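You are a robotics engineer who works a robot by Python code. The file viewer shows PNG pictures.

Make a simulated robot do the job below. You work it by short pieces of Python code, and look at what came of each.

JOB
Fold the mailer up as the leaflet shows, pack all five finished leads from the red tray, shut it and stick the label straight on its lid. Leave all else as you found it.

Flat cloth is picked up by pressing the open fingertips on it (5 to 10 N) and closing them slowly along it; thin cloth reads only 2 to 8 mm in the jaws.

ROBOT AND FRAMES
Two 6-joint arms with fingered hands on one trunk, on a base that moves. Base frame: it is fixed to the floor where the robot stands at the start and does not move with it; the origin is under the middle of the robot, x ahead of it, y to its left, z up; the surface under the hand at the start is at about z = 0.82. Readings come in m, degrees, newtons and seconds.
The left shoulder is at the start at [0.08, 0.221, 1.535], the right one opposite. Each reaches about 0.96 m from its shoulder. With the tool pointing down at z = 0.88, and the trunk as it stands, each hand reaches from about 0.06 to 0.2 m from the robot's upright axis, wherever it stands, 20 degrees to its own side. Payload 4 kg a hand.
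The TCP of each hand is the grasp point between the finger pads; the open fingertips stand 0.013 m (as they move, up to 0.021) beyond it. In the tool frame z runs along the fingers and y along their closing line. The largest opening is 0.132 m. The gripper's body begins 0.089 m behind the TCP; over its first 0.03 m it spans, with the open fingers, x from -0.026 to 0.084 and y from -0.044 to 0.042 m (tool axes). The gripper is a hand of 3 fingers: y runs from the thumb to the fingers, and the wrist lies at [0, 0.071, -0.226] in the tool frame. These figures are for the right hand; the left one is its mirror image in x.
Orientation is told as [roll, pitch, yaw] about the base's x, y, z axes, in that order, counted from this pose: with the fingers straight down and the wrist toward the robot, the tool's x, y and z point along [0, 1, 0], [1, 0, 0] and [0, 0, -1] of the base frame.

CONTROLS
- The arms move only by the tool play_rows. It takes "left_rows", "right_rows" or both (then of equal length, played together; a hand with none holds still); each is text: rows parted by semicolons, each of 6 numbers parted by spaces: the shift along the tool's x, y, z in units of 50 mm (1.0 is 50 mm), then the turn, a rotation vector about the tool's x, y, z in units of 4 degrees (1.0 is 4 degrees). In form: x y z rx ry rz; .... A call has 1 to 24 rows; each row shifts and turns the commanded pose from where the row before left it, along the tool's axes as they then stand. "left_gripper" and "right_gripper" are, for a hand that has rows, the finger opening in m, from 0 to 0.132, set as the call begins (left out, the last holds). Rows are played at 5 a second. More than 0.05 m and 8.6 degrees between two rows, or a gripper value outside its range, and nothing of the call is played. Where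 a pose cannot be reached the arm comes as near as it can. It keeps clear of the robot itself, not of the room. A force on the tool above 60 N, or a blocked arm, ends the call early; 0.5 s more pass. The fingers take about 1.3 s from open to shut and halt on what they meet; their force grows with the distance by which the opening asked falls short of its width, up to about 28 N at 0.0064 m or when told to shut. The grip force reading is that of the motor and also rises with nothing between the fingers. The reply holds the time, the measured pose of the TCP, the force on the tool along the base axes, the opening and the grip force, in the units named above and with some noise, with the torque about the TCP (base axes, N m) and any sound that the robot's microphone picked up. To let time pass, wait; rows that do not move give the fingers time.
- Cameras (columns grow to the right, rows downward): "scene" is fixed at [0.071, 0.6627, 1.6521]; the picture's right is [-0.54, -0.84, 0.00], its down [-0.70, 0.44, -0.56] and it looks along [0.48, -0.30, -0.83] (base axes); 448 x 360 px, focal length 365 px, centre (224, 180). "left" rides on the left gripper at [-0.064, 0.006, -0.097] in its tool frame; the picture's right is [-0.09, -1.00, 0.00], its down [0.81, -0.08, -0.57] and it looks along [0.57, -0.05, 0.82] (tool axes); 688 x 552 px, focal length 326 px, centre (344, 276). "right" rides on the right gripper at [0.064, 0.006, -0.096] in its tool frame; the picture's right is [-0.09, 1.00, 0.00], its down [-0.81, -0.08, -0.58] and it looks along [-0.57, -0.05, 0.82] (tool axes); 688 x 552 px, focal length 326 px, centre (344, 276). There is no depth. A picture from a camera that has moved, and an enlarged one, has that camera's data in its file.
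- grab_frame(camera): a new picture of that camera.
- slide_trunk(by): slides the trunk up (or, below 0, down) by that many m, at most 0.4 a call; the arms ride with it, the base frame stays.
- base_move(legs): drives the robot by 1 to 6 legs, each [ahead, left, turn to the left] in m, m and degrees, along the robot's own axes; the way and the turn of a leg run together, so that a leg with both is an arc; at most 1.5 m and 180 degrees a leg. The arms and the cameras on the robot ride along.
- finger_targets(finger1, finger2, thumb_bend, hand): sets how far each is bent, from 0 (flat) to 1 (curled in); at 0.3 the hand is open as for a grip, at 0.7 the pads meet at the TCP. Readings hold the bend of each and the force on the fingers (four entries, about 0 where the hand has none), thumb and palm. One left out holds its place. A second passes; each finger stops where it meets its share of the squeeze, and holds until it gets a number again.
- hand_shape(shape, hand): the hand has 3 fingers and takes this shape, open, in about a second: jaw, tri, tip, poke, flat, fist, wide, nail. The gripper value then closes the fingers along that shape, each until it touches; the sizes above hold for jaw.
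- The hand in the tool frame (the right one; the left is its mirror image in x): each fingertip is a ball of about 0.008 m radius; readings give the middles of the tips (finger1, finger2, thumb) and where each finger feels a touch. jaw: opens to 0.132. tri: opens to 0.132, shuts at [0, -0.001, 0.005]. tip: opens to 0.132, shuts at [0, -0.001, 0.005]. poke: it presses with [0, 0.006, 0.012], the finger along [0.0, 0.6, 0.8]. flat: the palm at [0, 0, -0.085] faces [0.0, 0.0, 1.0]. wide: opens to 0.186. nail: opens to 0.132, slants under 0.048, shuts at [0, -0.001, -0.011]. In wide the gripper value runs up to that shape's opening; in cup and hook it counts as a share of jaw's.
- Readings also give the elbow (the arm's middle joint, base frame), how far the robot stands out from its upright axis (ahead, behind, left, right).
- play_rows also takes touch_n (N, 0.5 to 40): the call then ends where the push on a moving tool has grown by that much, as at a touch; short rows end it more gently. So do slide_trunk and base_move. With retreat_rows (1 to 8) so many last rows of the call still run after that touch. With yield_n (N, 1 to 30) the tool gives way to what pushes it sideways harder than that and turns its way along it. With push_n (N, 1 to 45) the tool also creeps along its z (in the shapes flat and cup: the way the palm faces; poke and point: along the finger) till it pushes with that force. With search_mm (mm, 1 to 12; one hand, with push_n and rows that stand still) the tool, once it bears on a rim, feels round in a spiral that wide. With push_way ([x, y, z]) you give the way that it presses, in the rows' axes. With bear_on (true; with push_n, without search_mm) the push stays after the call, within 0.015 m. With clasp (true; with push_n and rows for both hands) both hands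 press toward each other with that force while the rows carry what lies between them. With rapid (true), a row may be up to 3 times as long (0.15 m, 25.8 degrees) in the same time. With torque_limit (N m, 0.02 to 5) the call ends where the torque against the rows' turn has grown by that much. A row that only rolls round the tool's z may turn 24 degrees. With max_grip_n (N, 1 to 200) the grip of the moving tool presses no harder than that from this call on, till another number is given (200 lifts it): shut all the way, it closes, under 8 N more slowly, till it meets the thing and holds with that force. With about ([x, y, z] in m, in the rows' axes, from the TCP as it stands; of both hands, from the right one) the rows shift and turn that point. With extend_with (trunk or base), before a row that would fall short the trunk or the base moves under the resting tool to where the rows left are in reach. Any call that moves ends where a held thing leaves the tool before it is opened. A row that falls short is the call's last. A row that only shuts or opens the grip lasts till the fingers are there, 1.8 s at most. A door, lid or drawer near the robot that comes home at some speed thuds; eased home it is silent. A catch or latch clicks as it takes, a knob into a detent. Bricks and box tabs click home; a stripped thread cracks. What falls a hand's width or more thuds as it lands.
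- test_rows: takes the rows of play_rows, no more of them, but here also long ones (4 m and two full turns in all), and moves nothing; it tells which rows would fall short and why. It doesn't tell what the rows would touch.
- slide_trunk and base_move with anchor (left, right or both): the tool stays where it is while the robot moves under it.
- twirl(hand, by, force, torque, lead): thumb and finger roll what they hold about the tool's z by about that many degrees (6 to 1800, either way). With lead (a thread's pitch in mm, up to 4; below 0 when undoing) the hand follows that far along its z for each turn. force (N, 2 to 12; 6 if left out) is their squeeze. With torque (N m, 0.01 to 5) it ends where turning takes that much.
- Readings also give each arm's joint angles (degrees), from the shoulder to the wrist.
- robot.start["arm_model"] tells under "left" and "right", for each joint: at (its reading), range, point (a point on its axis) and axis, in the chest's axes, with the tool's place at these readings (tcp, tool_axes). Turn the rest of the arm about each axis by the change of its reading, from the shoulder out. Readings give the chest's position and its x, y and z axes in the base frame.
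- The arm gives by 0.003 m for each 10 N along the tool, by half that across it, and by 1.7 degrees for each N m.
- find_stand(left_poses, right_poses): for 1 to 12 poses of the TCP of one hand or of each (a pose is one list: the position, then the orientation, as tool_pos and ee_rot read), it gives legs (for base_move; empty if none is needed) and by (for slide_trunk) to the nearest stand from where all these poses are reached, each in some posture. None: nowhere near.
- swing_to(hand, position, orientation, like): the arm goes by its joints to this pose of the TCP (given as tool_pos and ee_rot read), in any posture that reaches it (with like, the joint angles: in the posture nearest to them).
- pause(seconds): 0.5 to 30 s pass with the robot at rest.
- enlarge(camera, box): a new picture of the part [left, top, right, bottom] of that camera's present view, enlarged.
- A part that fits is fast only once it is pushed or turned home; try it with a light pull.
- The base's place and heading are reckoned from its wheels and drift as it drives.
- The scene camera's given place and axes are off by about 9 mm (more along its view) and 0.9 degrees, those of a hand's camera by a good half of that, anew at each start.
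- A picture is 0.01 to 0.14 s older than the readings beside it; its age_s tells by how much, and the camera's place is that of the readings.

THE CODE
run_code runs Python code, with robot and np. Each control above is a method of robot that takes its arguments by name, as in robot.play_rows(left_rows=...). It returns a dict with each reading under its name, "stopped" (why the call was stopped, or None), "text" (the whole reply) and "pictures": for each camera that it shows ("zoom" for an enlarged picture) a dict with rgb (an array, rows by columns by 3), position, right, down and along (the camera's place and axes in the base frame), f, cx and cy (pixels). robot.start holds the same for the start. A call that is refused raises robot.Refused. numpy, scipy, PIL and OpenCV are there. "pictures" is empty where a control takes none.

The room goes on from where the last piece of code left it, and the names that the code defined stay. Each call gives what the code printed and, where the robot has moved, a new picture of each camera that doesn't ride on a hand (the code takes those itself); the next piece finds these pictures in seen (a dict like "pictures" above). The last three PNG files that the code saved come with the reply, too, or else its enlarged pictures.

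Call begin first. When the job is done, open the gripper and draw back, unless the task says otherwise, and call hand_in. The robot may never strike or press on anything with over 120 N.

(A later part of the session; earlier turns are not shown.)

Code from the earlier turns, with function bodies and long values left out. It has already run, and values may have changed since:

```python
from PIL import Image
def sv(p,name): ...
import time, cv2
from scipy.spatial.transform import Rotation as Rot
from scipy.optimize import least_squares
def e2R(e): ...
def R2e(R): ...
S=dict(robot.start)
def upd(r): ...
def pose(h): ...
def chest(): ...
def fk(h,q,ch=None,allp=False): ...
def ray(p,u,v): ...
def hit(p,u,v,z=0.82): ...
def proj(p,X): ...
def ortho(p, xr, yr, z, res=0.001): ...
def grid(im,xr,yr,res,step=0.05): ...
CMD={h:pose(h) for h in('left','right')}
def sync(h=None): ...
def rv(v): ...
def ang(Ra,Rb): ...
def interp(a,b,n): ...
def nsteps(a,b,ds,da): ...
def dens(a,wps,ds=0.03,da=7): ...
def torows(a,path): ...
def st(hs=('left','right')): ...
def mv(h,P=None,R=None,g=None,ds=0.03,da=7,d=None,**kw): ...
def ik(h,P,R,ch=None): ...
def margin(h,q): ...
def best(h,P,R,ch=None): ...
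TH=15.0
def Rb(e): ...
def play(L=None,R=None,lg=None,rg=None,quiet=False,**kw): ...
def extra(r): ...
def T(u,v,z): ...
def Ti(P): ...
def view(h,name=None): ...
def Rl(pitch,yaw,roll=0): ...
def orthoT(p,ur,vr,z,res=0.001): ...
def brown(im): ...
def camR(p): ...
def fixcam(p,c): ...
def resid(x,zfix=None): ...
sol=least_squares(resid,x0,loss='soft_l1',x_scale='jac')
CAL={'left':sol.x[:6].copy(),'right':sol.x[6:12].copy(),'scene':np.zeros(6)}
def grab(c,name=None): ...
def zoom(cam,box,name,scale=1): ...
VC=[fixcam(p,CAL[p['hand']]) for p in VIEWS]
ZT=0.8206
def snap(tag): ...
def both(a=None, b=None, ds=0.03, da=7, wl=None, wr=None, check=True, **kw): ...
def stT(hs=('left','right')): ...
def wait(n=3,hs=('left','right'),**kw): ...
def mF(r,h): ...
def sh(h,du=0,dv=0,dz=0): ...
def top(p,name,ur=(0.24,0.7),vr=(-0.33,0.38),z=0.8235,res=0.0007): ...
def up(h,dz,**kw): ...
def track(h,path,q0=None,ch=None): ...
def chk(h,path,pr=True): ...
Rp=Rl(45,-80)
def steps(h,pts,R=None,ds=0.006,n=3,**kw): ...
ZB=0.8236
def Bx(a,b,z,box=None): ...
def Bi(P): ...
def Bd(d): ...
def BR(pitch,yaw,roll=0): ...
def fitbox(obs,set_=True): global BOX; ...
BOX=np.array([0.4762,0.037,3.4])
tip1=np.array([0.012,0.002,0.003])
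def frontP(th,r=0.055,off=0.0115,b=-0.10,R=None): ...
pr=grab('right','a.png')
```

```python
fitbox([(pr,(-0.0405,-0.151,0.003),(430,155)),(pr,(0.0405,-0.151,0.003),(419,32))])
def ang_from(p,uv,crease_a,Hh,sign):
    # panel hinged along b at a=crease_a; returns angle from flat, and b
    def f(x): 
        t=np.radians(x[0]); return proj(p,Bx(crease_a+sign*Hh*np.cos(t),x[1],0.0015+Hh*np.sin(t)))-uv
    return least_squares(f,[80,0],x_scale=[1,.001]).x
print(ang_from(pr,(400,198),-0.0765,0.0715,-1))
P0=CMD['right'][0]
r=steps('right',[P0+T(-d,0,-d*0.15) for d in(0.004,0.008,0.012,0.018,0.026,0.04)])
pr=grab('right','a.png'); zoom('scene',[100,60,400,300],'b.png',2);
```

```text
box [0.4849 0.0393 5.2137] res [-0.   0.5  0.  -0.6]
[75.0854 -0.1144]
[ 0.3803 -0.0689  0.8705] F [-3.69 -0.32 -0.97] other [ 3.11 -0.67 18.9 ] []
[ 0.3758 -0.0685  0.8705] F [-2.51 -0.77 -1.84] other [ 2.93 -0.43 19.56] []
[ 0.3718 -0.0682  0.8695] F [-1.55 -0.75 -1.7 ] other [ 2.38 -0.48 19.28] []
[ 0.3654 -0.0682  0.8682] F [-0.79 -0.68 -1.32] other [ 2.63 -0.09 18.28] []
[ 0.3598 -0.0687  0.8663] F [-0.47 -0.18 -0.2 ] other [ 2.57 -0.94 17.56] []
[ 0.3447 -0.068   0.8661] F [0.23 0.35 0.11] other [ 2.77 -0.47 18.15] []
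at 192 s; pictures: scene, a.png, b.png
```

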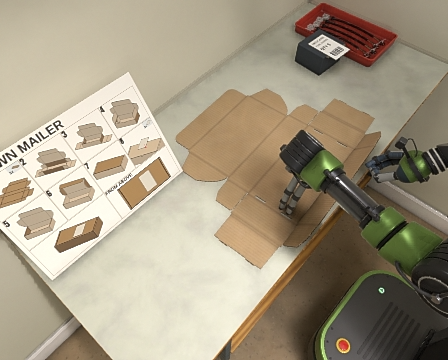

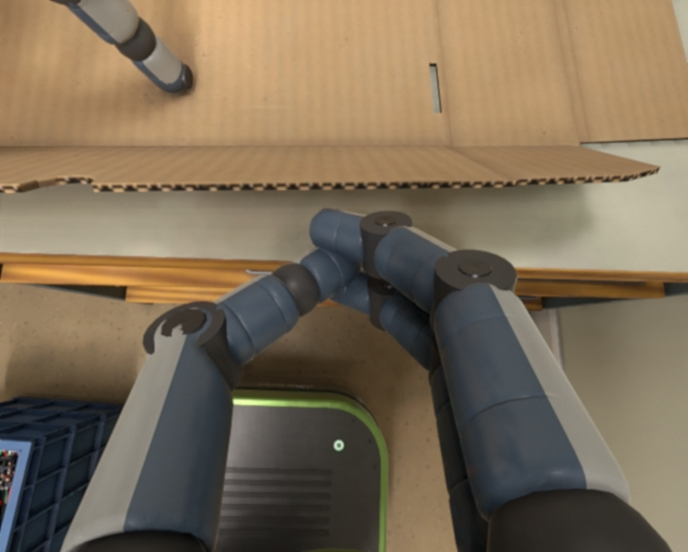

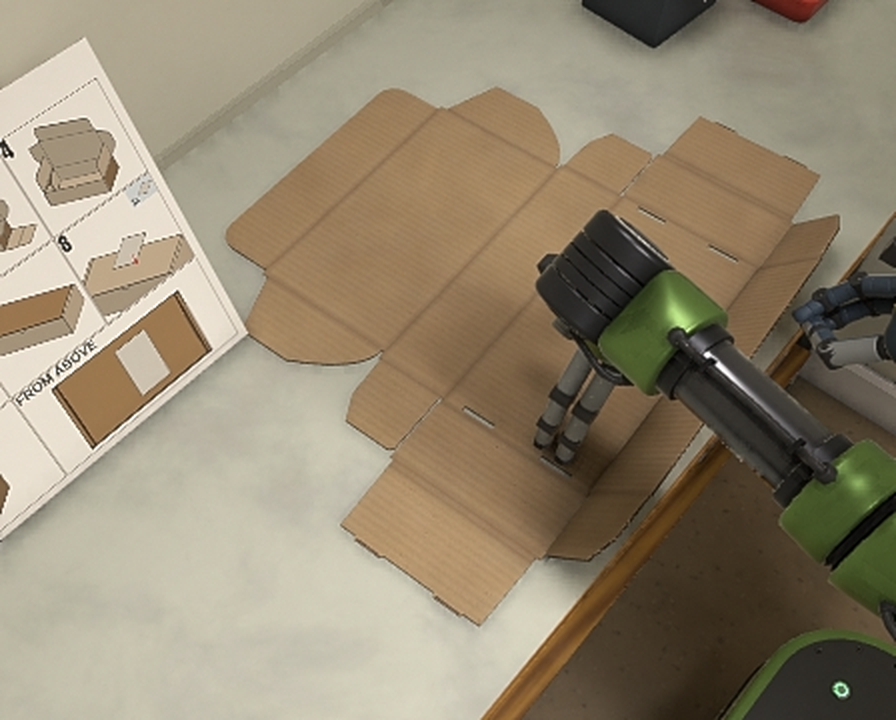

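```python
print(ang_from(pr,(400,184),-0.0765,0.0715,-1))
ps0=robot.start['pictures']['scene']
ur=(0.3,0.9);vr=(-0.32,0.38);res=0.001
Mref=np.nan_to_num(np.nanmedian(np.array([np.where(o.sum(-1,keepdims=True)==0,np.nan,o) for o in [orthoT(p,ur,vr,0.8235,res).astype(np.float32) for p in VC]]),0)).astype(np.uint8)
Bm=cv2.GaussianBlur(brown(Mref),(0,0),2); 
c=np.zeros(6)
for it in range(2):
    pc=fixcam(ps0,c); Bs=brown(orthoT(pc,ur,vr,0.8235,res)); ob=[]
    for (u,v) in sol.x[13:].reshape(-1,2):
        r_=int(round((ur[1]-u)/res)); cc=int(round((vr[1]-v)/res)); hw=16; sw=min(hw+(22 if it==0 else 5),r_,cc)
        m=cv2.matchTemplate(Bs[r_-sw:r_+sw+1,cc-sw:cc+sw+1],Bm[r_-hw:r_+hw+1,cc-hw:cc+hw+1],cv2.TM_CCOEFF_NORMED); _,mx,_,(x,y)=cv2.minMaxLoc(m)
        if mx<0.9: continue
        ob.append((T(ur[1]-r_*res,vr[1]-cc*res,0.8235),proj(pc,T(ur[1]-(r_-sw+hw+y)*res,vr[1]-(cc-sw+hw+x)*res,0.8235))))
    s=least_squares(lambda x:np.concatenate([np.ravel([proj(fixcam(ps0,x),X)-uv for X,uv in ob])/0.4,x[:3]/0.012,x[3:]/1.0]),c,loss='soft_l1',x_scale=[.01]*3+[1]*3); c=s.x
    print(len(ob),c,np.round(s.fun*0.4,1))
CAL['scene']=c
# ---- model
D2=0.0765; W2=0.1573
ANG=dict(F=50,B=0,L=0,Tk=0,eFl=0,eFr=0,eBl=0,eBr=0,Sl=0,Sr=0,s1l=0,s1r=0,s2l=0,s2r=0,Wl=0,Wr=0)
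def model(A=None,box=None):
    A=ANG if A is None else A; out={}
    def H(M,pt,ax,th):
        K=np.eye(4); R=rv(np.array(ax,float)*th); p=np.array([pt[0],pt[1],0.0015]); K[:3,:3]=R; K[:3,3]=p-R@p; return M@K
    def add(n,M,pts): 
        X=np.array([[a,b,0.0015,1] for a,b in pts])@M.T; out[n]=np.array([Bx(*x[:3],box=box) for x in X]); out['_'+n]=M
    I=np.eye(4); add('base',I,[(-D2,-W2),(-D2,W2),(D2,W2),(D2,-W2)])
    we=0.1543
    MF=H(I,(-D2,0),(0,1,0),A['F']); add('F',MF,[(-D2,-we),(-D2,we),(-D2-.0715,we),(-D2-.0715,-we)])
    MB=H(I,(D2,0),(0,-1,0),A['B']); add('B',MB,[(D2,-we),(D2,we),(D2+.073,we),(D2+.073,-we)])
    a1=D2+.073; a2=a1+.1485; wl=.1463
    ML=H(MB,(a1,0),(0,-1,0),A['L']); add('L',ML,[(a1,-wl),(a1,wl),(a2,wl),(a2,-wl)])
    MT=H(ML,(a2,0),(0,-1,0),A['Tk']); add('Tk',MT,[(a2,-.142),(a2,.142),(a2+.05,.142),(a2+.062,.136),(a2+.067,.125),(a2+.067,-.125),(a2+.062,-.136),(a2+.05,-.142)])
    for k,s in(('l',1),('r',-1)):
        add('eF'+k,H(MF,(0,s*we),(s,0,0),A['eF'+k]),[(-D2-.003,s*we),(-D2-.003,s*(we+.072)),(-D2-.054,s*(we+.072)),(-D2-.066,s*(we+.047)),(-D2-.069,s*we)])
        add('eB'+k,H(MB,(0,s*we),(s,0,0),A['eB'+k]),[(D2+.003,s*we),(D2+.003,s*(we+.072)),(D2+.055,s*(we+.072)),(D2+.067,s*(we+.047)),(D2+.070,s*we)])
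        M1=H(I,(0,s*W2),(s,0,0),A['S'+k]); b1=W2+.0725; add('S'+k,M1,[(-D2,s*W2),(D2,s*W2),(D2,s*b1),(-D2,s*b1)])
        M2=H(M1,(0,s*b1),(s,0,0),A['s1'+k]); b2=b1+.0065; add('s1'+k,M2,[(-D2+.003,s*b1),(D2-.003,s*b1),(D2-.003,s*b2),(-D2+.003,s*b2)])
        M3=H(M2,(0,s*b2),(s,0,0),A['s2'+k]); b3=b2+.072; add('s2'+k,M3,[(-.073,s*b2),(.073,s*b2),(.0705,s*b3),(-.0705,s*b3)])
        add('W'+k,H(ML,(0,s*wl),(s,0,0),A['W'+k]),[(a1+.003,s*wl),(a1+.008,s*(wl+.018)),(a1+.03,s*(wl+.042)),(a1+.066,s*(wl+.064)),(a1+.119,s*(wl+.064)),(a2-.006,s*wl)])
        for sa in(-1,1): add('slot%s%d'%(k,sa),I,[(sa*.025,s*.149),(sa*.056,s*.149),(sa*.056,s*.1535),(sa*.025,s*.1535)])
    return out
def overlay(p,name,scale=1.5,A=None,only=None,pts=None):
    im=cv2.resize(np.asarray(p['rgb']).astype(np.uint8),None,fx=scale,fy=scale,interpolation=cv2.INTER_CUBIC)
    for n,X in model(A).items():
        if n[0]=='_' or (only and not any(n.startswith(o) for o in only)): continue
        for i in range(len(X)):
            a,b=X[i],X[(i+1)%len(X)]
            if min((a-p['position'])@p['along'],(b-p['position'])@p['along'])<0.01: continue
            uv=(proj(p,[a,b])*scale-.5)*16
            cv2.line(im,tuple(int(x) for x in uv[0]),tuple(int(x) for x in uv[1]),(0,60,255),1,cv2.LINE_AA,4)
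    for X in (pts or []):
        cv2.drawMarker(im,tuple(int(x) for x in proj(p,X)*scale),(255,0,0),0,12,1)
    Image.fromarray(im).save(name)
pz=zoom('scene',[140,60,400,290],None); overlay(pz,'a.png',2.5); overlay(pr,'b.png')
```

```text
[49.2245 -0.1133]
19 [ 0.0034 -0.0032 -0.0045 -0.5096 -0.4974 -0.976 ] [-0.2  0.1  0.1  0.4 -0.2  0.3  0.4 -0.1  0.3 -0.1  0.  -0.4 -0.3  0.4  0.2 -0.1  0.1  0.1  0.2 -0.   0.3  0.2 -1.1 -0.9  0.   0.1 -0.3  0.5  4.7 -3.5 -0.4
  0.3 -0.  -0.4 -0.1 -0.3 -0.2  0.1  0.1 -0.1 -0.1 -0.2 -0.2 -0.4]
18 [ 0.0065 -0.0046 -0.0051 -0.5886 -0.6763 -0.9545] [-0.3  0.3  0.2  0.3 -0.1  0.   0.7 -0.3  0.  -0.   0.  -0.4 -0.2  0.2  0.3 -0.2  0.1  0.   0.2  0.   0.2  0.2 -1.  -0.8  0.4 -0.2 -0.2  0.2 -0.1  0.2 -0.3
 -0.2 -0.1  0.   0.   0.1  0.2 -0.2 -0.2 -0.2 -0.3 -0.4]
at 192 s; pictures: a.png, b.png
```

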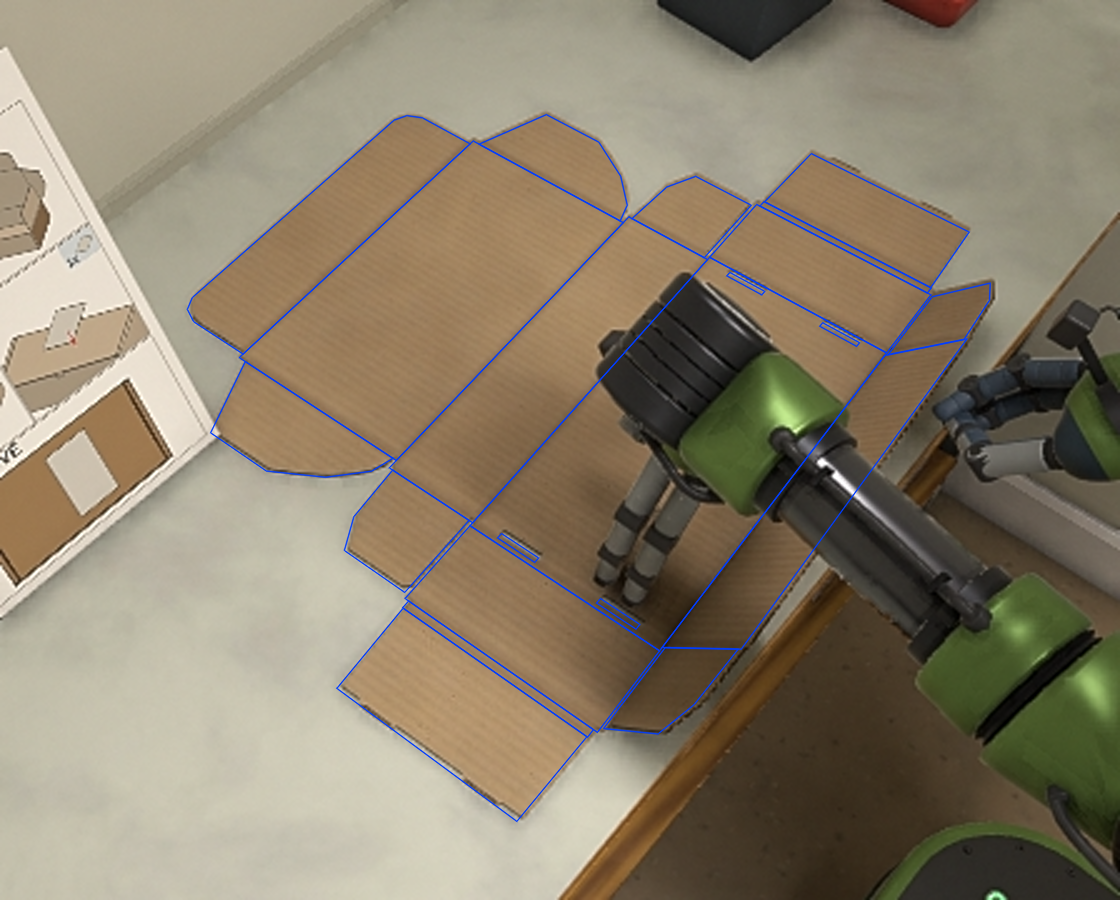

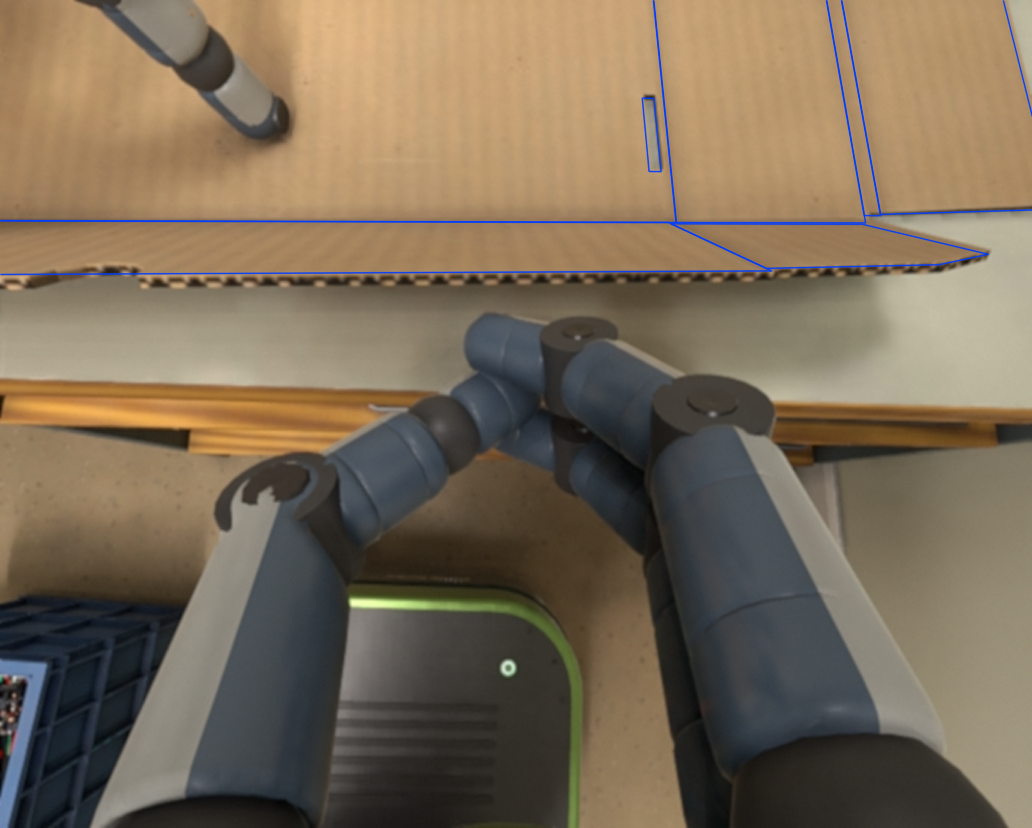

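```python
mv('right',T(0.31,-0.10,0.93),quiet=True)
P,R=pose('left'); sync('left')
r=mv('left',P+T(0.0,-0.035,0),rv([0,0,-4.5])@R,ds=0.003,da=0.5,push_n=12,quiet=True); sync('left'); stT(['left'])
print(r.get('left_touch'),S['left_finger forces'])
pr=grab('right','a.png'); pz=zoom('scene',[140,60,400,290],None); overlay(pz,'b.png',2.5)
```

```text
left T [0.4406 0.066  0.8348] F [ 1.4  4.2 12. ] gap 0.1311 gf 0.0 q [-15, 9, 0, 81, 39, -83, 98]
[[-0.0104, 0.073, 0.0131], [0.0122, 0.0744, 0.0112], [-0.0005, -0.0763, 0.0111]] [2.0, 4.3, 0.0, 0.1, 5.8, 0.1]
at 196 s; pictures: scene, a.png, b.png
```

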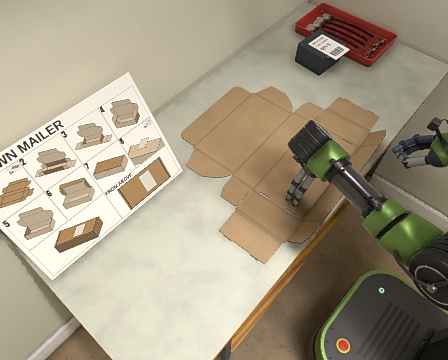

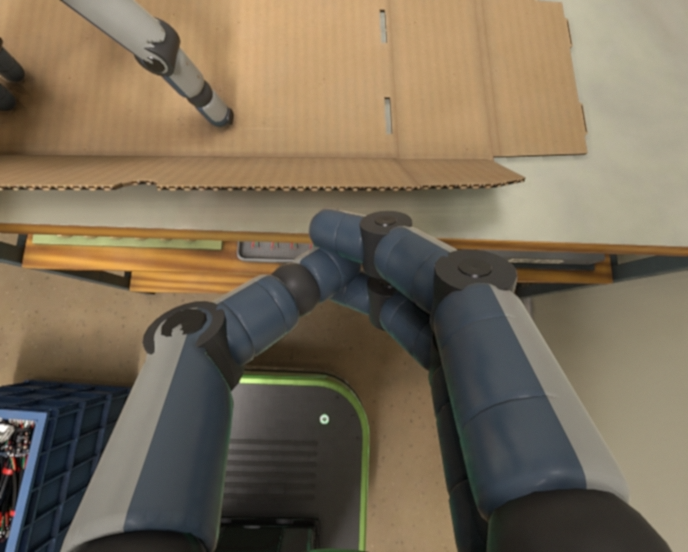

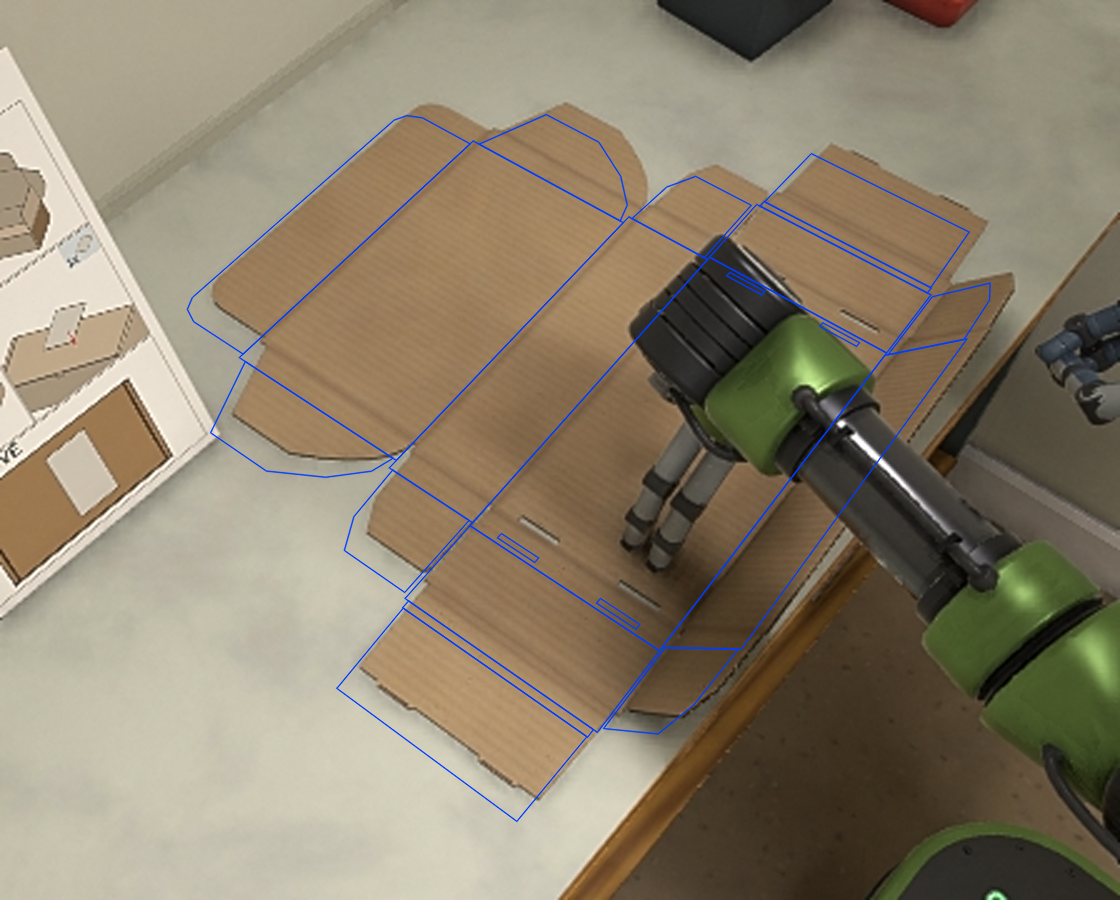

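```python
from scipy.ndimage import map_coordinates, gaussian_filter
from scipy.optimize import minimize
def edgepts(names,A,box,step=0.004):
    m=model(A,box); P=[];Tn=[]
    for n,idx in names:
        X=m[n]
        for i in (idx if idx is not None else range(len(X))):
            a,b=X[i],X[(i+1)%len(X)]; key=(n,i)
            k=NS.setdefault(key,max(2,int(np.linalg.norm(b-a)/step)))
            for t in (np.arange(k)+.5)/k: P.append(a+(b-a)*t); Tn.append((b-a)/np.linalg.norm(b-a))
    return np.array(P),np.array(Tn)
NS={}
def autofit(ps,names,keys=(),fitpose=True,sig=(6,3,1.2),set_=True):
    global BOX
    x=np.concatenate([BOX if fitpose else [],[ANG[k] for k in keys]]); sc=np.array(([.002,.002,.5] if fitpose else [])+[2.]*len(keys))
    def unp(x):
        A=dict(ANG); A.update(zip(keys,x[3 if fitpose else 0:])); return A,(x[:3] if fitpose else BOX)
    for s_ in sig:
        G=[]
        for p in ps:
            b=np.clip(brown(np.asarray(p['rgb'])),0.03,0.24); G.append((gaussian_filter(b,s_,order=(0,1)),gaussian_filter(b,s_,order=(1,0))))
        def cost(y):
            P,Tn=edgepts(names,*unp(x+y*sc)); tot=0
            for p,(gx,gy) in zip(ps,G):
                uv=proj(p,P); t=proj(p,P+Tn*1e-3)-uv; t/=np.linalg.norm(t,axis=1,keepdims=True); c=[uv[:,1]-.5,uv[:,0]-.5]
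                tot+=np.abs(map_coordinates(gx,c,order=1)*t[:,1]-map_coordinates(gy,c,order=1)*t[:,0]).sum()
            return -tot*s_
        o=minimize(cost,np.zeros(len(x)),method='Nelder-Mead',options=dict(initial_simplex=np.vstack([np.zeros(len(x)),np.eye(len(x))*s_/2]),xatol=.05,fatol=1e-3,maxfev=400)); x=x+o.x*sc
    A,b=unp(x); print('fit',b,{k:round(A[k],1) for k in keys},round(-o.fun,2))
    if set_: BOX=np.array(b); ANG.update(A)
OUT_LID=[('Tk',[1,2,3,4,5,6,7]),('Wl',[0,1,2,3,4]),('Wr',[0,1,2,3,4]),('eBl',[1,2,3]),('eBr',[1,2,3])]
OUT_S=[('s2l',[1,2,3]),('s2r',[1,2,3])]
BOX=np.array([0.485,0.018,4.5]); autofit([pz,pr],OUT_LID+OUT_S); overlay(pz,'b.png',2)
up('left',0.015)
def hold(h,P,R,F=20,g=0.132):
    mv(h,np.array([P[0],P[1],max(CMD[h][0][2],0.846)]),R,g=g,quiet=True)
    mv(h,np.array([P[0],P[1],0.843]),quiet=True)
    mv(h,d=[0,0,-0.016],ds=0.002,touch_n=3,quiet=True)
    r=wait(7,(h,),quiet=True,push_n=F,bear_on=True); sync(h); stT([h])
hold('left',Bx(0.0,0.045,0),BR(0,90),F=24)
Rp=BR(45,-80)
r=both(None,(frontP(38,b=0.03),Rp),wr=[(frontP(38,b=0.03)+T(-0.02,0,0.02),Rp)],touch_n=10,quiet=True); stT()
r=steps('right',[frontP(t,b=0.03) for t in(55,70,85,100,110,118)],touch_n=15)
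pr=grab('right'); overlay(pr,'a.png',1)
```

```text
fit [0.482  0.0204 4.618 ] {} 15.24
  STOPPED stopped in row 4 (left hand): the force on the tool changed by as much as was asked; the commanded pose now lies on the row's line, as far along as the tool got False
  left T [0.4796 0.0624 0.8329] F [-2.6  0.6 23. ] gap 0.1305 gf 0.1 q [-14, 14, 0, 74, 39, -77, 103]
  left T [0.4798 0.0625 0.8339] F [-2.9 -0.5 25. ] gap 0.132 gf 0.1 q [-14, 14, 0, 74, 39, -77, 103]
  right T [0.3426 0.0382 0.8413] F [0.9 0.1 1. ] gap 0.0 gf 27.8 q [-41, -21, 0, 102, 24, -33, 86]
[0.3527 0.0401 0.8532] F [-0.52  0.   -1.42] other [-3.52  0.3  24.05] []
[0.3631 0.0416 0.8618] F [-2.53 -0.56 -2.81] other [-2.94 -0.14 24.  ] []
[0.3733 0.0418 0.8672] F [-4.73 -0.43 -3.67] other [-2.44  0.01 23.78] []
[0.3896 0.0429 0.8726] F [-5.55 -1.64 -1.56] other [-2.28  0.69 23.54] []
[0.398  0.044  0.8717] F [-5.26 -0.46 -0.68] other [-1.9  -0.48 23.17] []
[0.4079 0.0436 0.8695] F [-5.39  0.22  0.35] other [-2.04  0.31 23.47] []
at 222 s; pictures: scene, b.png, a.png
```

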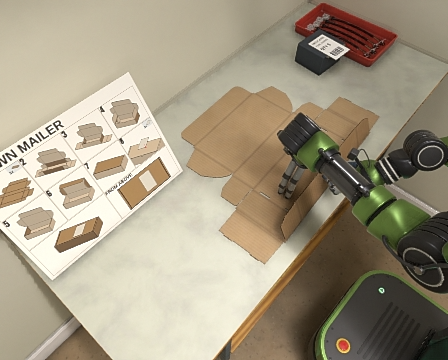

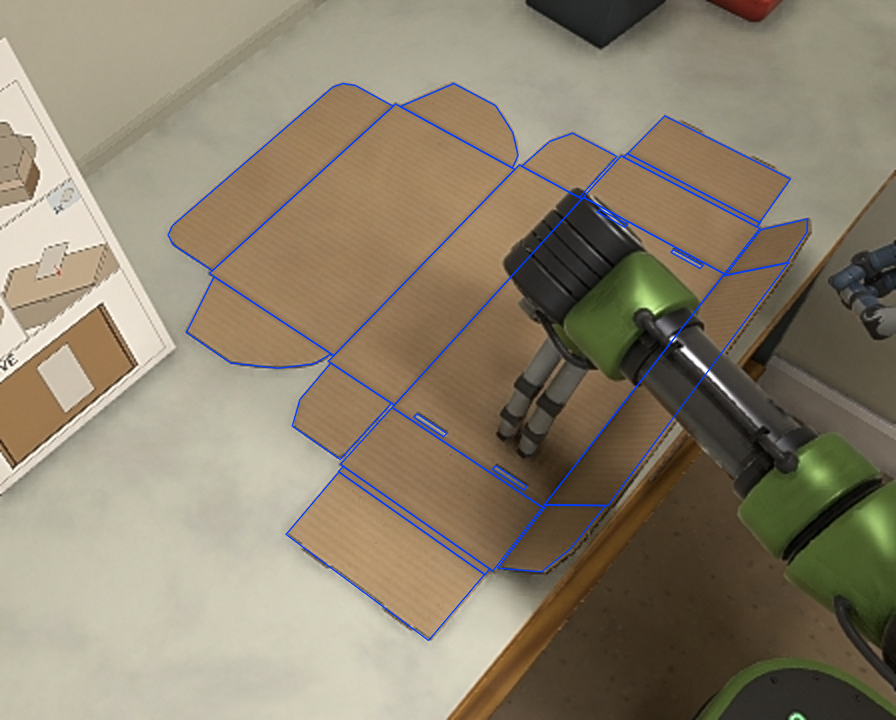

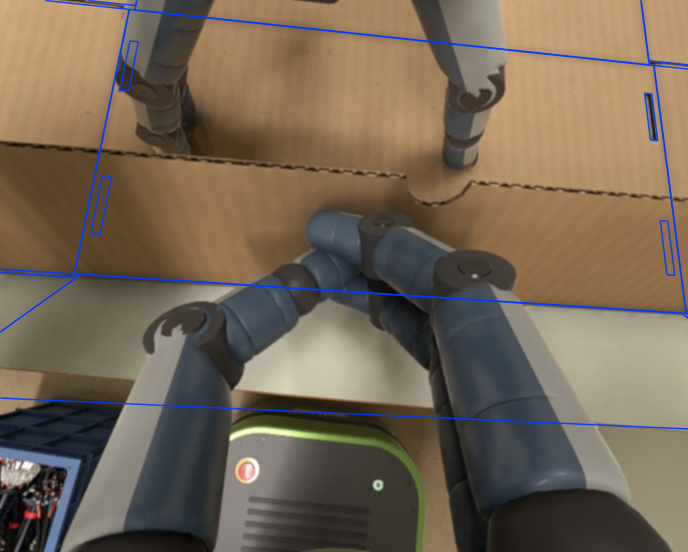

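```python
print(ang_from(pr,(300,166),-0.0765,0.0715,-1),ang_from(pr,(600,191),-0.0765,0.0715,-1))
r=steps('right',[frontP(t,b=0.03) for t in(105,95,85,70)])
pr=grab('right','a.png')
def fitang(ps,names,key,rng):
    best_=[]
    G=[(gaussian_filter(np.asarray(p['rgb']).astype(float).mean(-1),1.0,order=(0,1)),gaussian_filter(np.asarray(p['rgb']).astype(float).mean(-1),1.0,order=(1,0))) for p in ps]
    for t in rng:
        A=dict(ANG); A[key]=t; P,Tn=edgepts(names,A,BOX); tot=0
        for p,(gx,gy) in zip(ps,G):
            uv=proj(p,P); c=[uv[:,1]-.5,uv[:,0]-.5]; tot+=np.hypot(map_coordinates(gx,c,order=1),map_coordinates(gy,c,order=1)).sum()
        best_.append(tot)
    ANG[key]=float(rng[int(np.argmax(best_))]); print(key,ANG[key]); return ANG[key]
fitang([pr],[('F',[2])],'F',np.arange(65,110,.5))
robot.pause(seconds=15); pr=grab('right'); fitang([pr],[('F',[2])],'F',np.arange(65,110,.5)); overlay(pr,'a.png',1)
```

```text
[116.2258   0.0466] [116.3794  -0.0558]
[0.3961 0.0449 0.8724] F [-2.03  0.32  1.34] other [-2.23  0.33 24.49] []
[0.3864 0.0433 0.8717] F [-1.48 -0.01  0.85] other [-2.12  0.21 24.02] []
[0.3772 0.0421 0.8685] F [-0.3   0.26 -0.17] other [-2.54 -0.23 24.06] []
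[0.3633 0.0407 0.8637] F [-0.01  0.03  0.16] other [-2.68  0.14 24.41] []
F 81.0
F 81.0
at 245 s; pictures: scene, a.png
```

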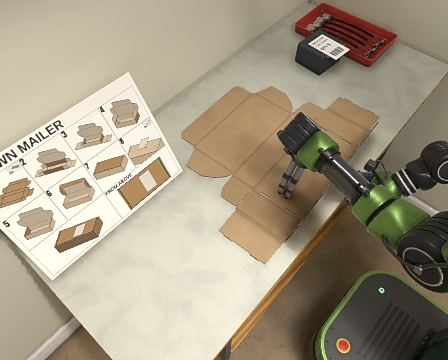

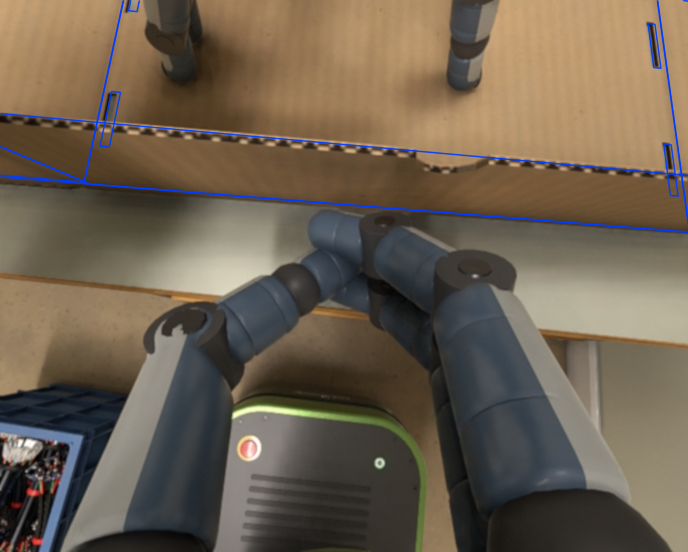

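```python
up('left',0.012)
hold('left',Bx(0.018,0.045,0),BR(0,90),F=24)
r=steps('right',[frontP(t,b=0.03) for t in(90,105,118,129)],touch_n=15)
pr=grab('right'); fitang([pr],[('F',[2])],'F',np.arange(110,140,.5)); overlay(pr,'b.png',1)
play(R=dens(CMD['right'],[(frontP(t,b=0.03),Rp) for t in(118,105,90,72)],0.006),quiet=True); wait(2,('right',),quiet=True)
pr=grab('right'); fitang([pr],[('F',[2])],'F',np.arange(65,110,.5)); overlay(pr,'a.png',1)
```

```text
STOPPED stopped in row 3 (left hand): the force on the tool changed by as much as was asked; the commanded pose now lies on the row's line, as far along as the tool got False
  left T [0.4963 0.0669 0.8338] F [-4.5  0.1 25.9] gap 0.1321 gf 0.0 q [-13, 17, 0, 70, 39, -76, 102]
[0.3823 0.0425 0.8713] F [-0.85  0.2  -0.8 ] other [-3.62  1.4  25.63] []
[0.3951 0.0429 0.8719] F [-2.42 -0.2  -0.91] other [-2.81  1.08 23.22] []
[0.4079 0.0445 0.8687] F [-3.64 -1.48  0.59] other [-2.78  1.63 23.37] []
[0.4163 0.0436 0.8672] F [-5.01 -1.04  0.66] other [-2.5   0.74 23.8 ] []
F 132.0
F 92.5
at 263 s; pictures: scene, b.png, a.png
```

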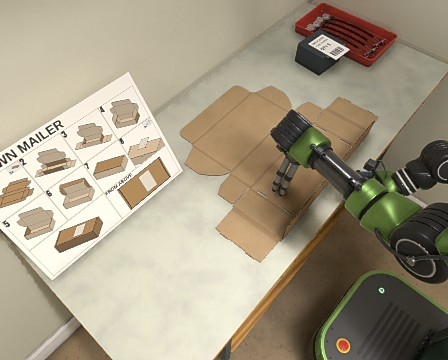

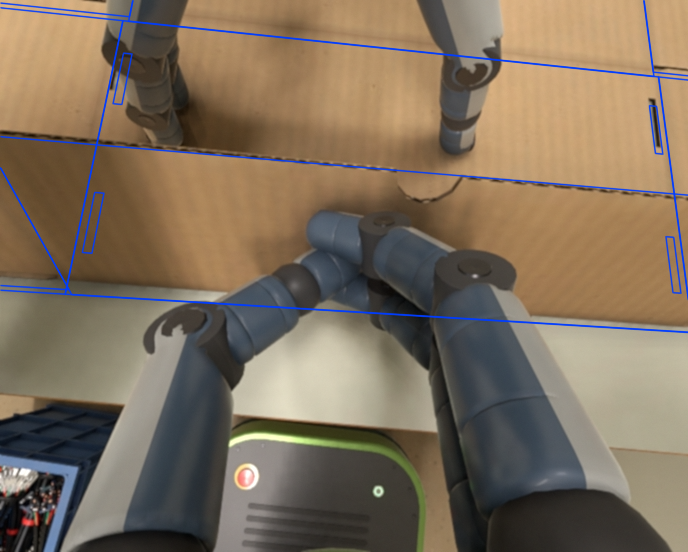

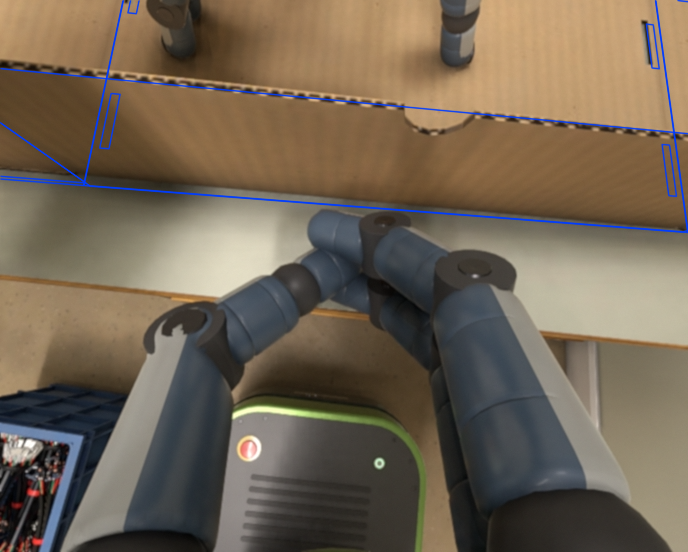

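```python
ANG['F']=91
mv('right',T(0.30,-0.16,0.96),Rl(40,-85),quiet=True)
up('left',0.008)
mv('left',Bx(-0.03,0.0,0.021),Rl(0,87.6),quiet=True)
stT(['left'])
r=mv('left',T(0.338+0.018,0.012,ZT+0.019),ds=0.006,touch_n=6,quiet=True); stT(['left'])
wait(2,quiet=True)
pr=grab('right'); pz=zoom('scene',[160,70,420,300],None)
BOX=np.array([0.412,0.012,2.2]); autofit([pz,pr],OUT_LID+OUT_S); overlay(pz,'b.png',2); overlay(pr,'a.png',1)
```

```text
STOPPED None True
  left T [0.4537 0.0189 0.8337] F [1.4 2.  8.3] gap 0.1315 gf 0.0 q [-20, 13, 0, 76, 39, -78, 102]
  STOPPED stopped in row 16 (left hand): the force on the tool changed by as much as was asked; the commanded pose now lies on the row's line, as far along as the tool got False
  left T [0.3736 0.014  0.8338] F [-2.2 -0.2  3.5] gap 0.1314 gf 0.0 q [-24, 1, 0, 90, 38, -78, 108]
fit [ 0.402  -0.0252  1.3605] {} 15.37
at 273 s; pictures: scene, b.png, a.png
```

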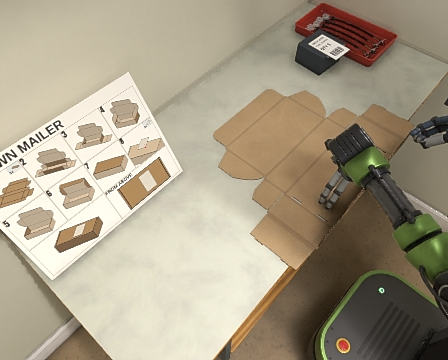

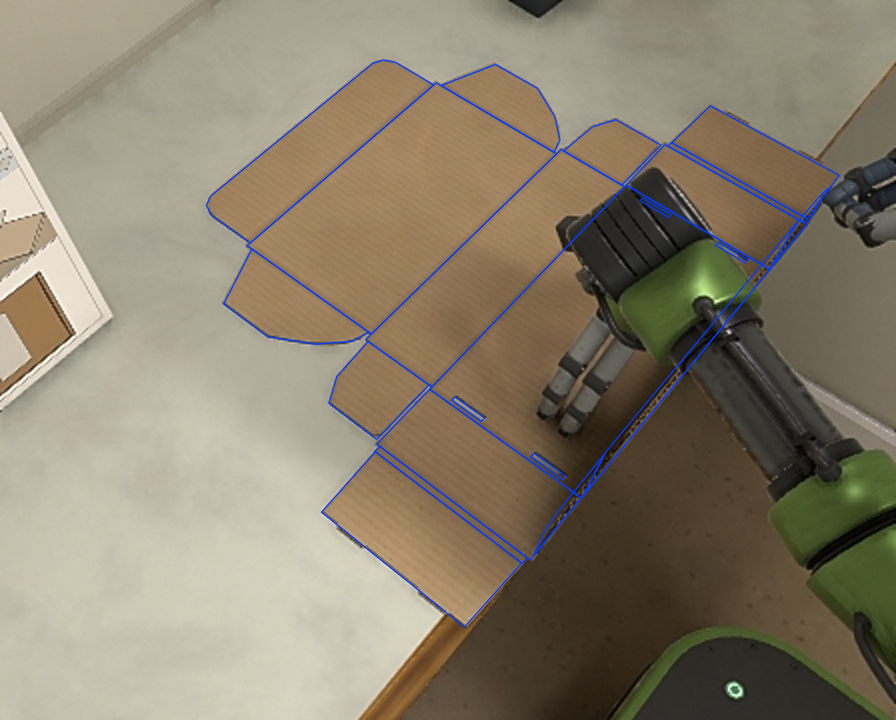

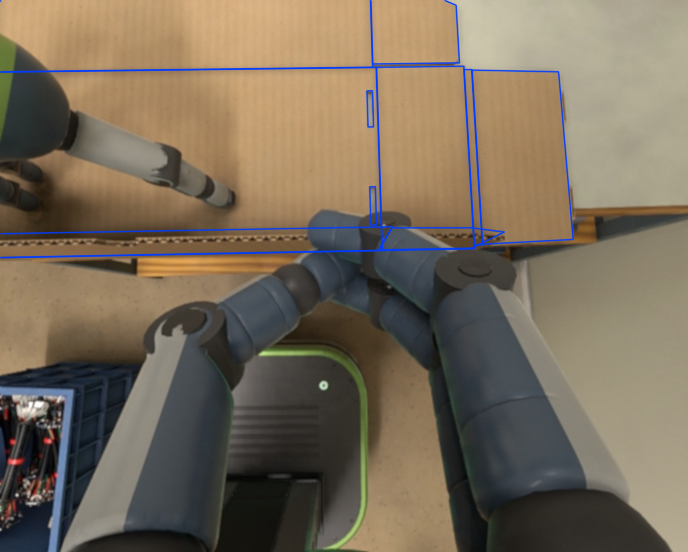

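```python
def resync(h):
    Ps=[];Rs=[]
    for k in range(2):
        wait(1,(h,),quiet=True); P,R=pose(h); Ps.append(P); Rs.append(R)
    CMD[h]=(np.mean(Ps,0),Rot.from_matrix(Rs).mean().as_matrix())
def up(h,dz,**kw):
    z=pose(h)[0][2]+dz
    for k in range(4):
        r=mv(h,d=[0,0,z-CMD[h][0][2]+(0.008 if k==0 and S[h+'_ft_force'][2]>8 else 0)],quiet=True,**kw); resync(h)
        if not r['stopped'] and CMD[h][0][2]>z-0.004: break
    return r
up('left',0.02); stT(['left'])
mv('left',Bx(0.10,0.06,0.04),BR(0,90),quiet=True)
hold('left',Bx(0.117,0.06,0),BR(0,90),F=26)
def baseP(th,r=0.140,off=0.0115,b=-0.02,R=None):
    t=np.radians(th); return Bx(D2-r*np.cos(t)-off*np.sin(t),b,0.0015+r*np.sin(t)-off*np.cos(t))-R@tip1
for pit,yaw in((60,-90),(60,-70),(55,-70),(58,-50),(55,-110)):
    R=BR(pit,yaw); path=dens(CMD['right'],[(T(0.28,-0.05,0.88),R),(T(0.29,-0.05,0.78),R),(baseP(-8,R=R),R),(baseP(25,R=R),R),(baseP(55,R=R),R)])
    qs=np.array(track('right',path)); print(pit,yaw,qs.min(0).round(),qs.max(0).round(),chk('right',path,False))
print(Ti(Bx(-D2,-0.02,0)),Ti(baseP(0,R=R)+R@tip1))
```

```text
left T [0.3736 0.014  0.8544] F [-0.7  0.2  0.4] gap 0.1303 gf 0.0 q [-24, 1, 0, 94, 38, -80, 109]
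  STOPPED stopped in row 7 (left hand): the force on the tool changed by as much as was asked; the commanded pose now lies on the row's line, as far along as the tool got False
  left T [0.5181 0.0372 0.834 ] F [-3.6  2.2 26.1] gap 0.1318 gf 0.0 q [-16, 22, 0, 61, 39, -74, 99]
60 -90 [-47. -43.   0.  83.  50. -61. -87.] [  3. -25.   0. 129. 198.   2.  55.] -33.89139353293956
60 -70 [-44. -42.   0.  88.  12. -62.  26.] [  1. -26.   0. 129.  62.  -8.  82.] 17.859721667115025
55 -70 [-40. -41.   0.  91.  21. -64.  39.] [  1. -26.   0. 129.  50. -16.  76.] 17.61674960972846
58 -50 [-43. -40.   0.  93.   7. -66.  45.] [  2. -26.   0. 130.  44. -25.  72.] 16.87991569721197
55 -110 [ -50.  -43.    0.   82. -122.  -60.   50.] [  3. -25.   0. 128.  73.  21. 247.] -74.9388232333186
[ 0.326  -0.047   0.8206] [ 0.339  -0.0467  0.8106]
at 281 s; pictures: scene
```

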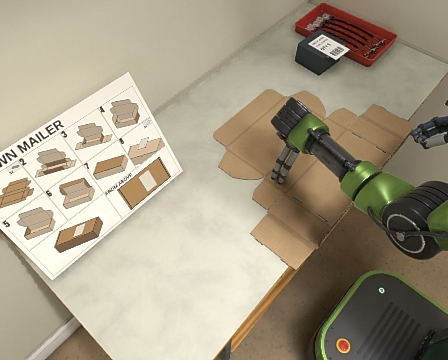

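```python
Rp=BR(58,-72)
bp=lambda t,r=0.142: baseP(t,r=r,b=0.0,R=Rp)
r=both(None,(bp(-8)+T(-0.05,0,0),Rp),wr=[(T(0.265,-0.06,0.90),Rp)],quiet=True); stT(['right'])
r=steps('right',[bp(-8),bp(-2),bp(4),bp(12),bp(20)],touch_n=12)
pr=grab('right','a.png'); zoom('scene',[200,70,448,290],'b.png',2);
```

```text
right T [ 0.2801 -0.0289  0.7843] F [0.1 0.2 0.5] gap 0.0 gf 27.8 q [-51, -30, 0, 91, -12, -6, 112]
[ 0.3314 -0.0296  0.7831] F [ 0.1   0.05 -0.01] other [-3.76  2.34 26.81] []
[ 0.3276 -0.0303  0.7968] F [-0.48  0.59 -1.3 ] other [-3.35  1.19 26.54] []
[ 0.3283 -0.0298  0.8118] F [-0.97  0.02 -1.71] other [-3.2   1.46 26.87] []
[ 0.3285 -0.0297  0.831 ] F [-0.59 -0.54 -2.43] other [-2.62  1.74 26.25] []
[ 0.3325 -0.0292  0.8502] F [-0.8  -0.59 -2.95] other [-3.09  1.18 27.15] []
at 298 s; pictures: scene, a.png, b.png
```

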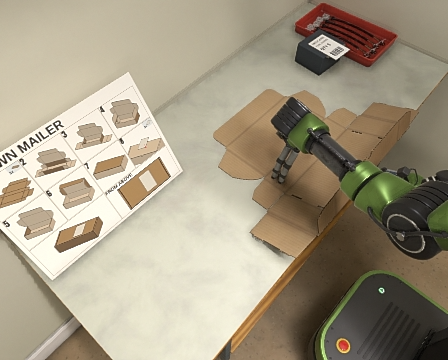

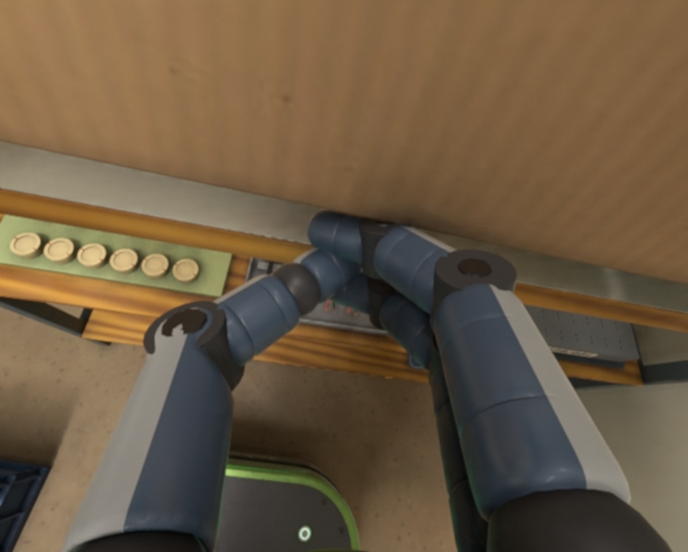

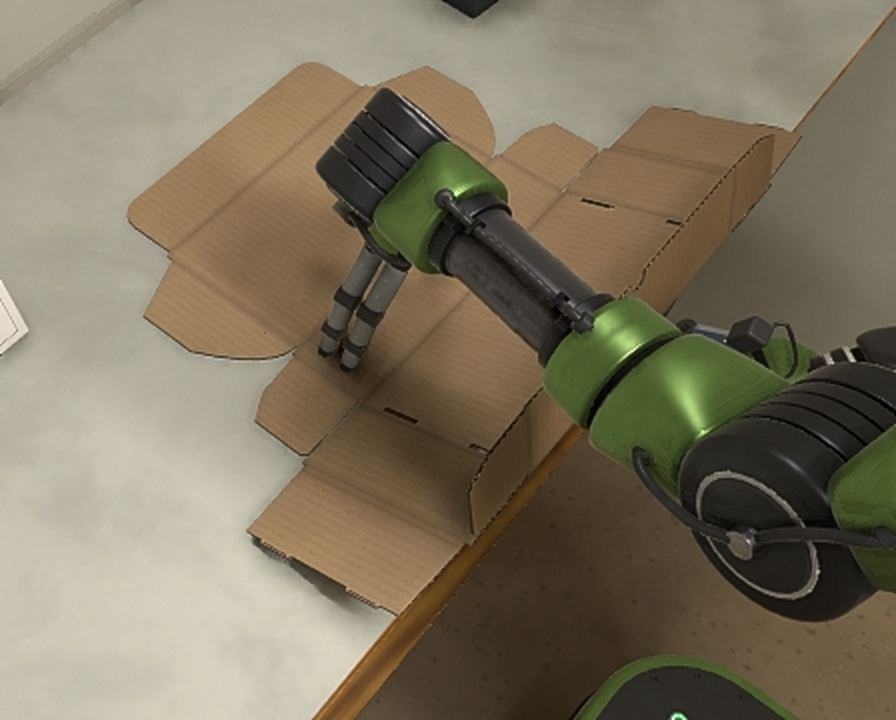

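```python
r=steps('right',[bp(30,0.138),bp(40,0.135),bp(50,0.132),bp(58,0.132)],touch_n=8)
zoom('scene',[200,70,448,290],'a.png',2)
play(R=dens(CMD['right'],[(bp(t,0.134),Rp) for t in(50,40,30,22)],0.006),quiet=True); r=wait(3,('right',),quiet=True); print(mF(r,'right'))
zoom('scene',[200,70,448,290],'b.png',2);
```

```text
[ 0.3435 -0.0286  0.8724] F [-3.69 -0.56 -1.28] other [-1.62  0.27 26.  ] []
[ 0.3593 -0.0281  0.8911] F [-1.89  0.03 -1.86] other [-1.83  0.39 26.39] []
[ 0.3762 -0.0281  0.9066] F [-2.61 -0.   -0.49] other [-1.33  0.51 26.51] []
[ 0.3893 -0.0282  0.919 ] F [-1.51  0.18 -1.92] other [-1.58 -0.1  26.3 ] []
[ 0.13 -0.11  0.02]
at 312 s; pictures: scene, a.png, b.png
```

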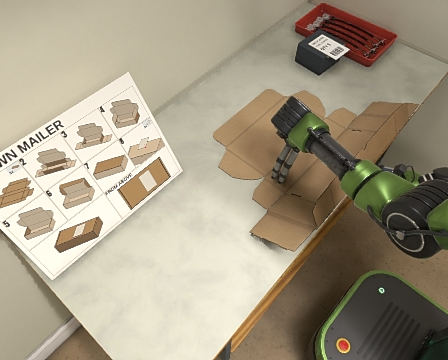

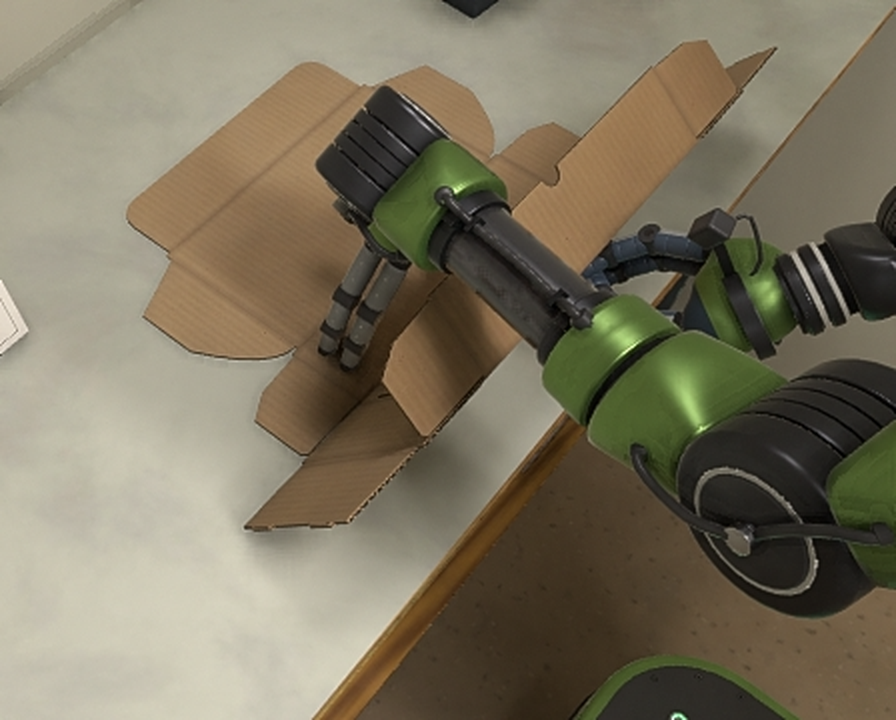

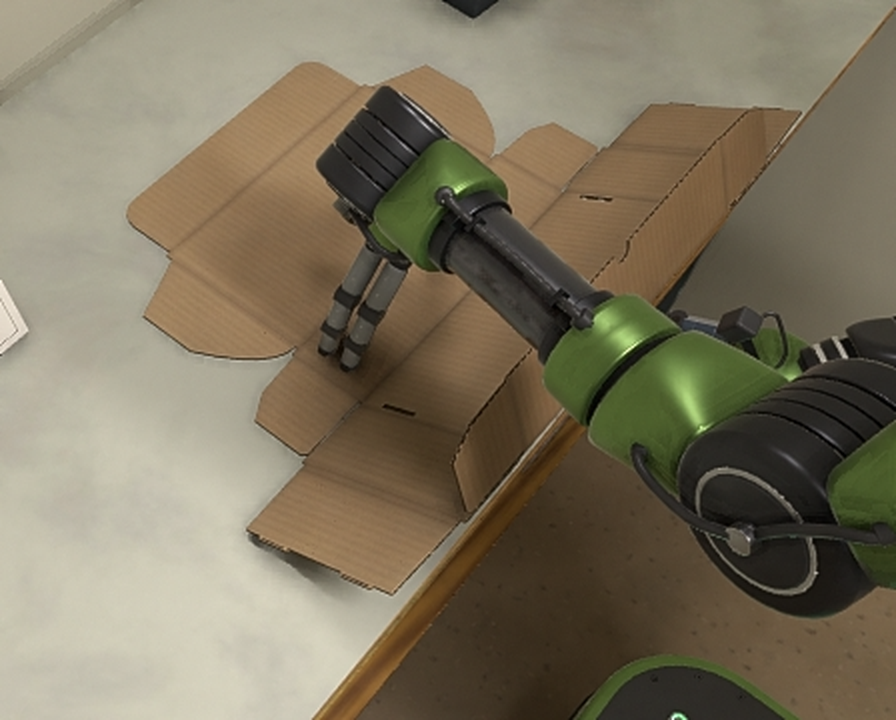

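```python
mv('right',CMD['right'][0]+T(-0.06,-0.02,0.0),quiet=True); mv('right',T(0.29,-0.24,0.96),Rl(45,-72),quiet=True); stT()
def intool(h,p,uv,x,tool=None):
    P,R=tool if tool else pose(h); o,d=ray(p,*uv); o=R.T@(o-P); d=R.T@d; return o+d*(x-o[0])/d[0]
pr=grab('right','a.png'); pl=grab('left','b.png')
print('closed',[intool('right',pr,uv,x) for uv,x in(((385,222),.022),((472,268),.024),((182,322),.012),((293,280),.004),((330,232),.012))],S['right_fingertips'])
print('open',[intool('left',pl,uv,x) for uv,x in(((97,243),-.022),((58,322),-.024),((568,380),-.012),((530,315),-.004),((130,235),-.012))],S['left_fingertips'])
for h,p in(('left',pl),('right',pr)):
    P,R=pose(h); print(R.T@(p['position']-P))
```

```text
STOPPED None True
  left T [0.5195 0.0372 0.8339] F [-0.2 -0.9 25.7] gap 0.1317 gf 0.0 q [-16, 23, 0, 61, 39, -74, 99]
  right T [ 0.2845 -0.1461  0.9069] F [-0.1  0.1  0.3] gap 0.0 gf 28.0 q [10, -43, 0, 122, 51, -62, 26]
closed [array([ 0.022 ,  0.0143, -0.0123]), array([ 0.024 ,  0.0295, -0.0421]), array([ 0.012 , -0.0396, -0.0389]), array([ 0.004 , -0.0161, -0.0125]), array([ 0.012 , -0.0035,  0.004 ])] [[0.0127, -0.0023, 0.0019], [-0.0122, 0.0, 0.0032], [-0.0002, 0.0001, -0.0002]]
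open [array([-0.022 ,  0.065 , -0.0195]), array([-0.024 ,  0.0522, -0.0522]), array([-0.012 , -0.0606, -0.0484]), array([-0.004 , -0.0707, -0.0148]), array([-0.012 ,  0.0704,  0.0029])] [[-0.0118, 0.074, 0.0045], [0.0117, 0.075, 0.0043], [-0.0004, -0.0757, 0.004]]
[-0.0735  0.0008 -0.0992]
[ 0.0643  0.0052 -0.0999]
at 314 s; pictures: scene, a.png, b.png
```

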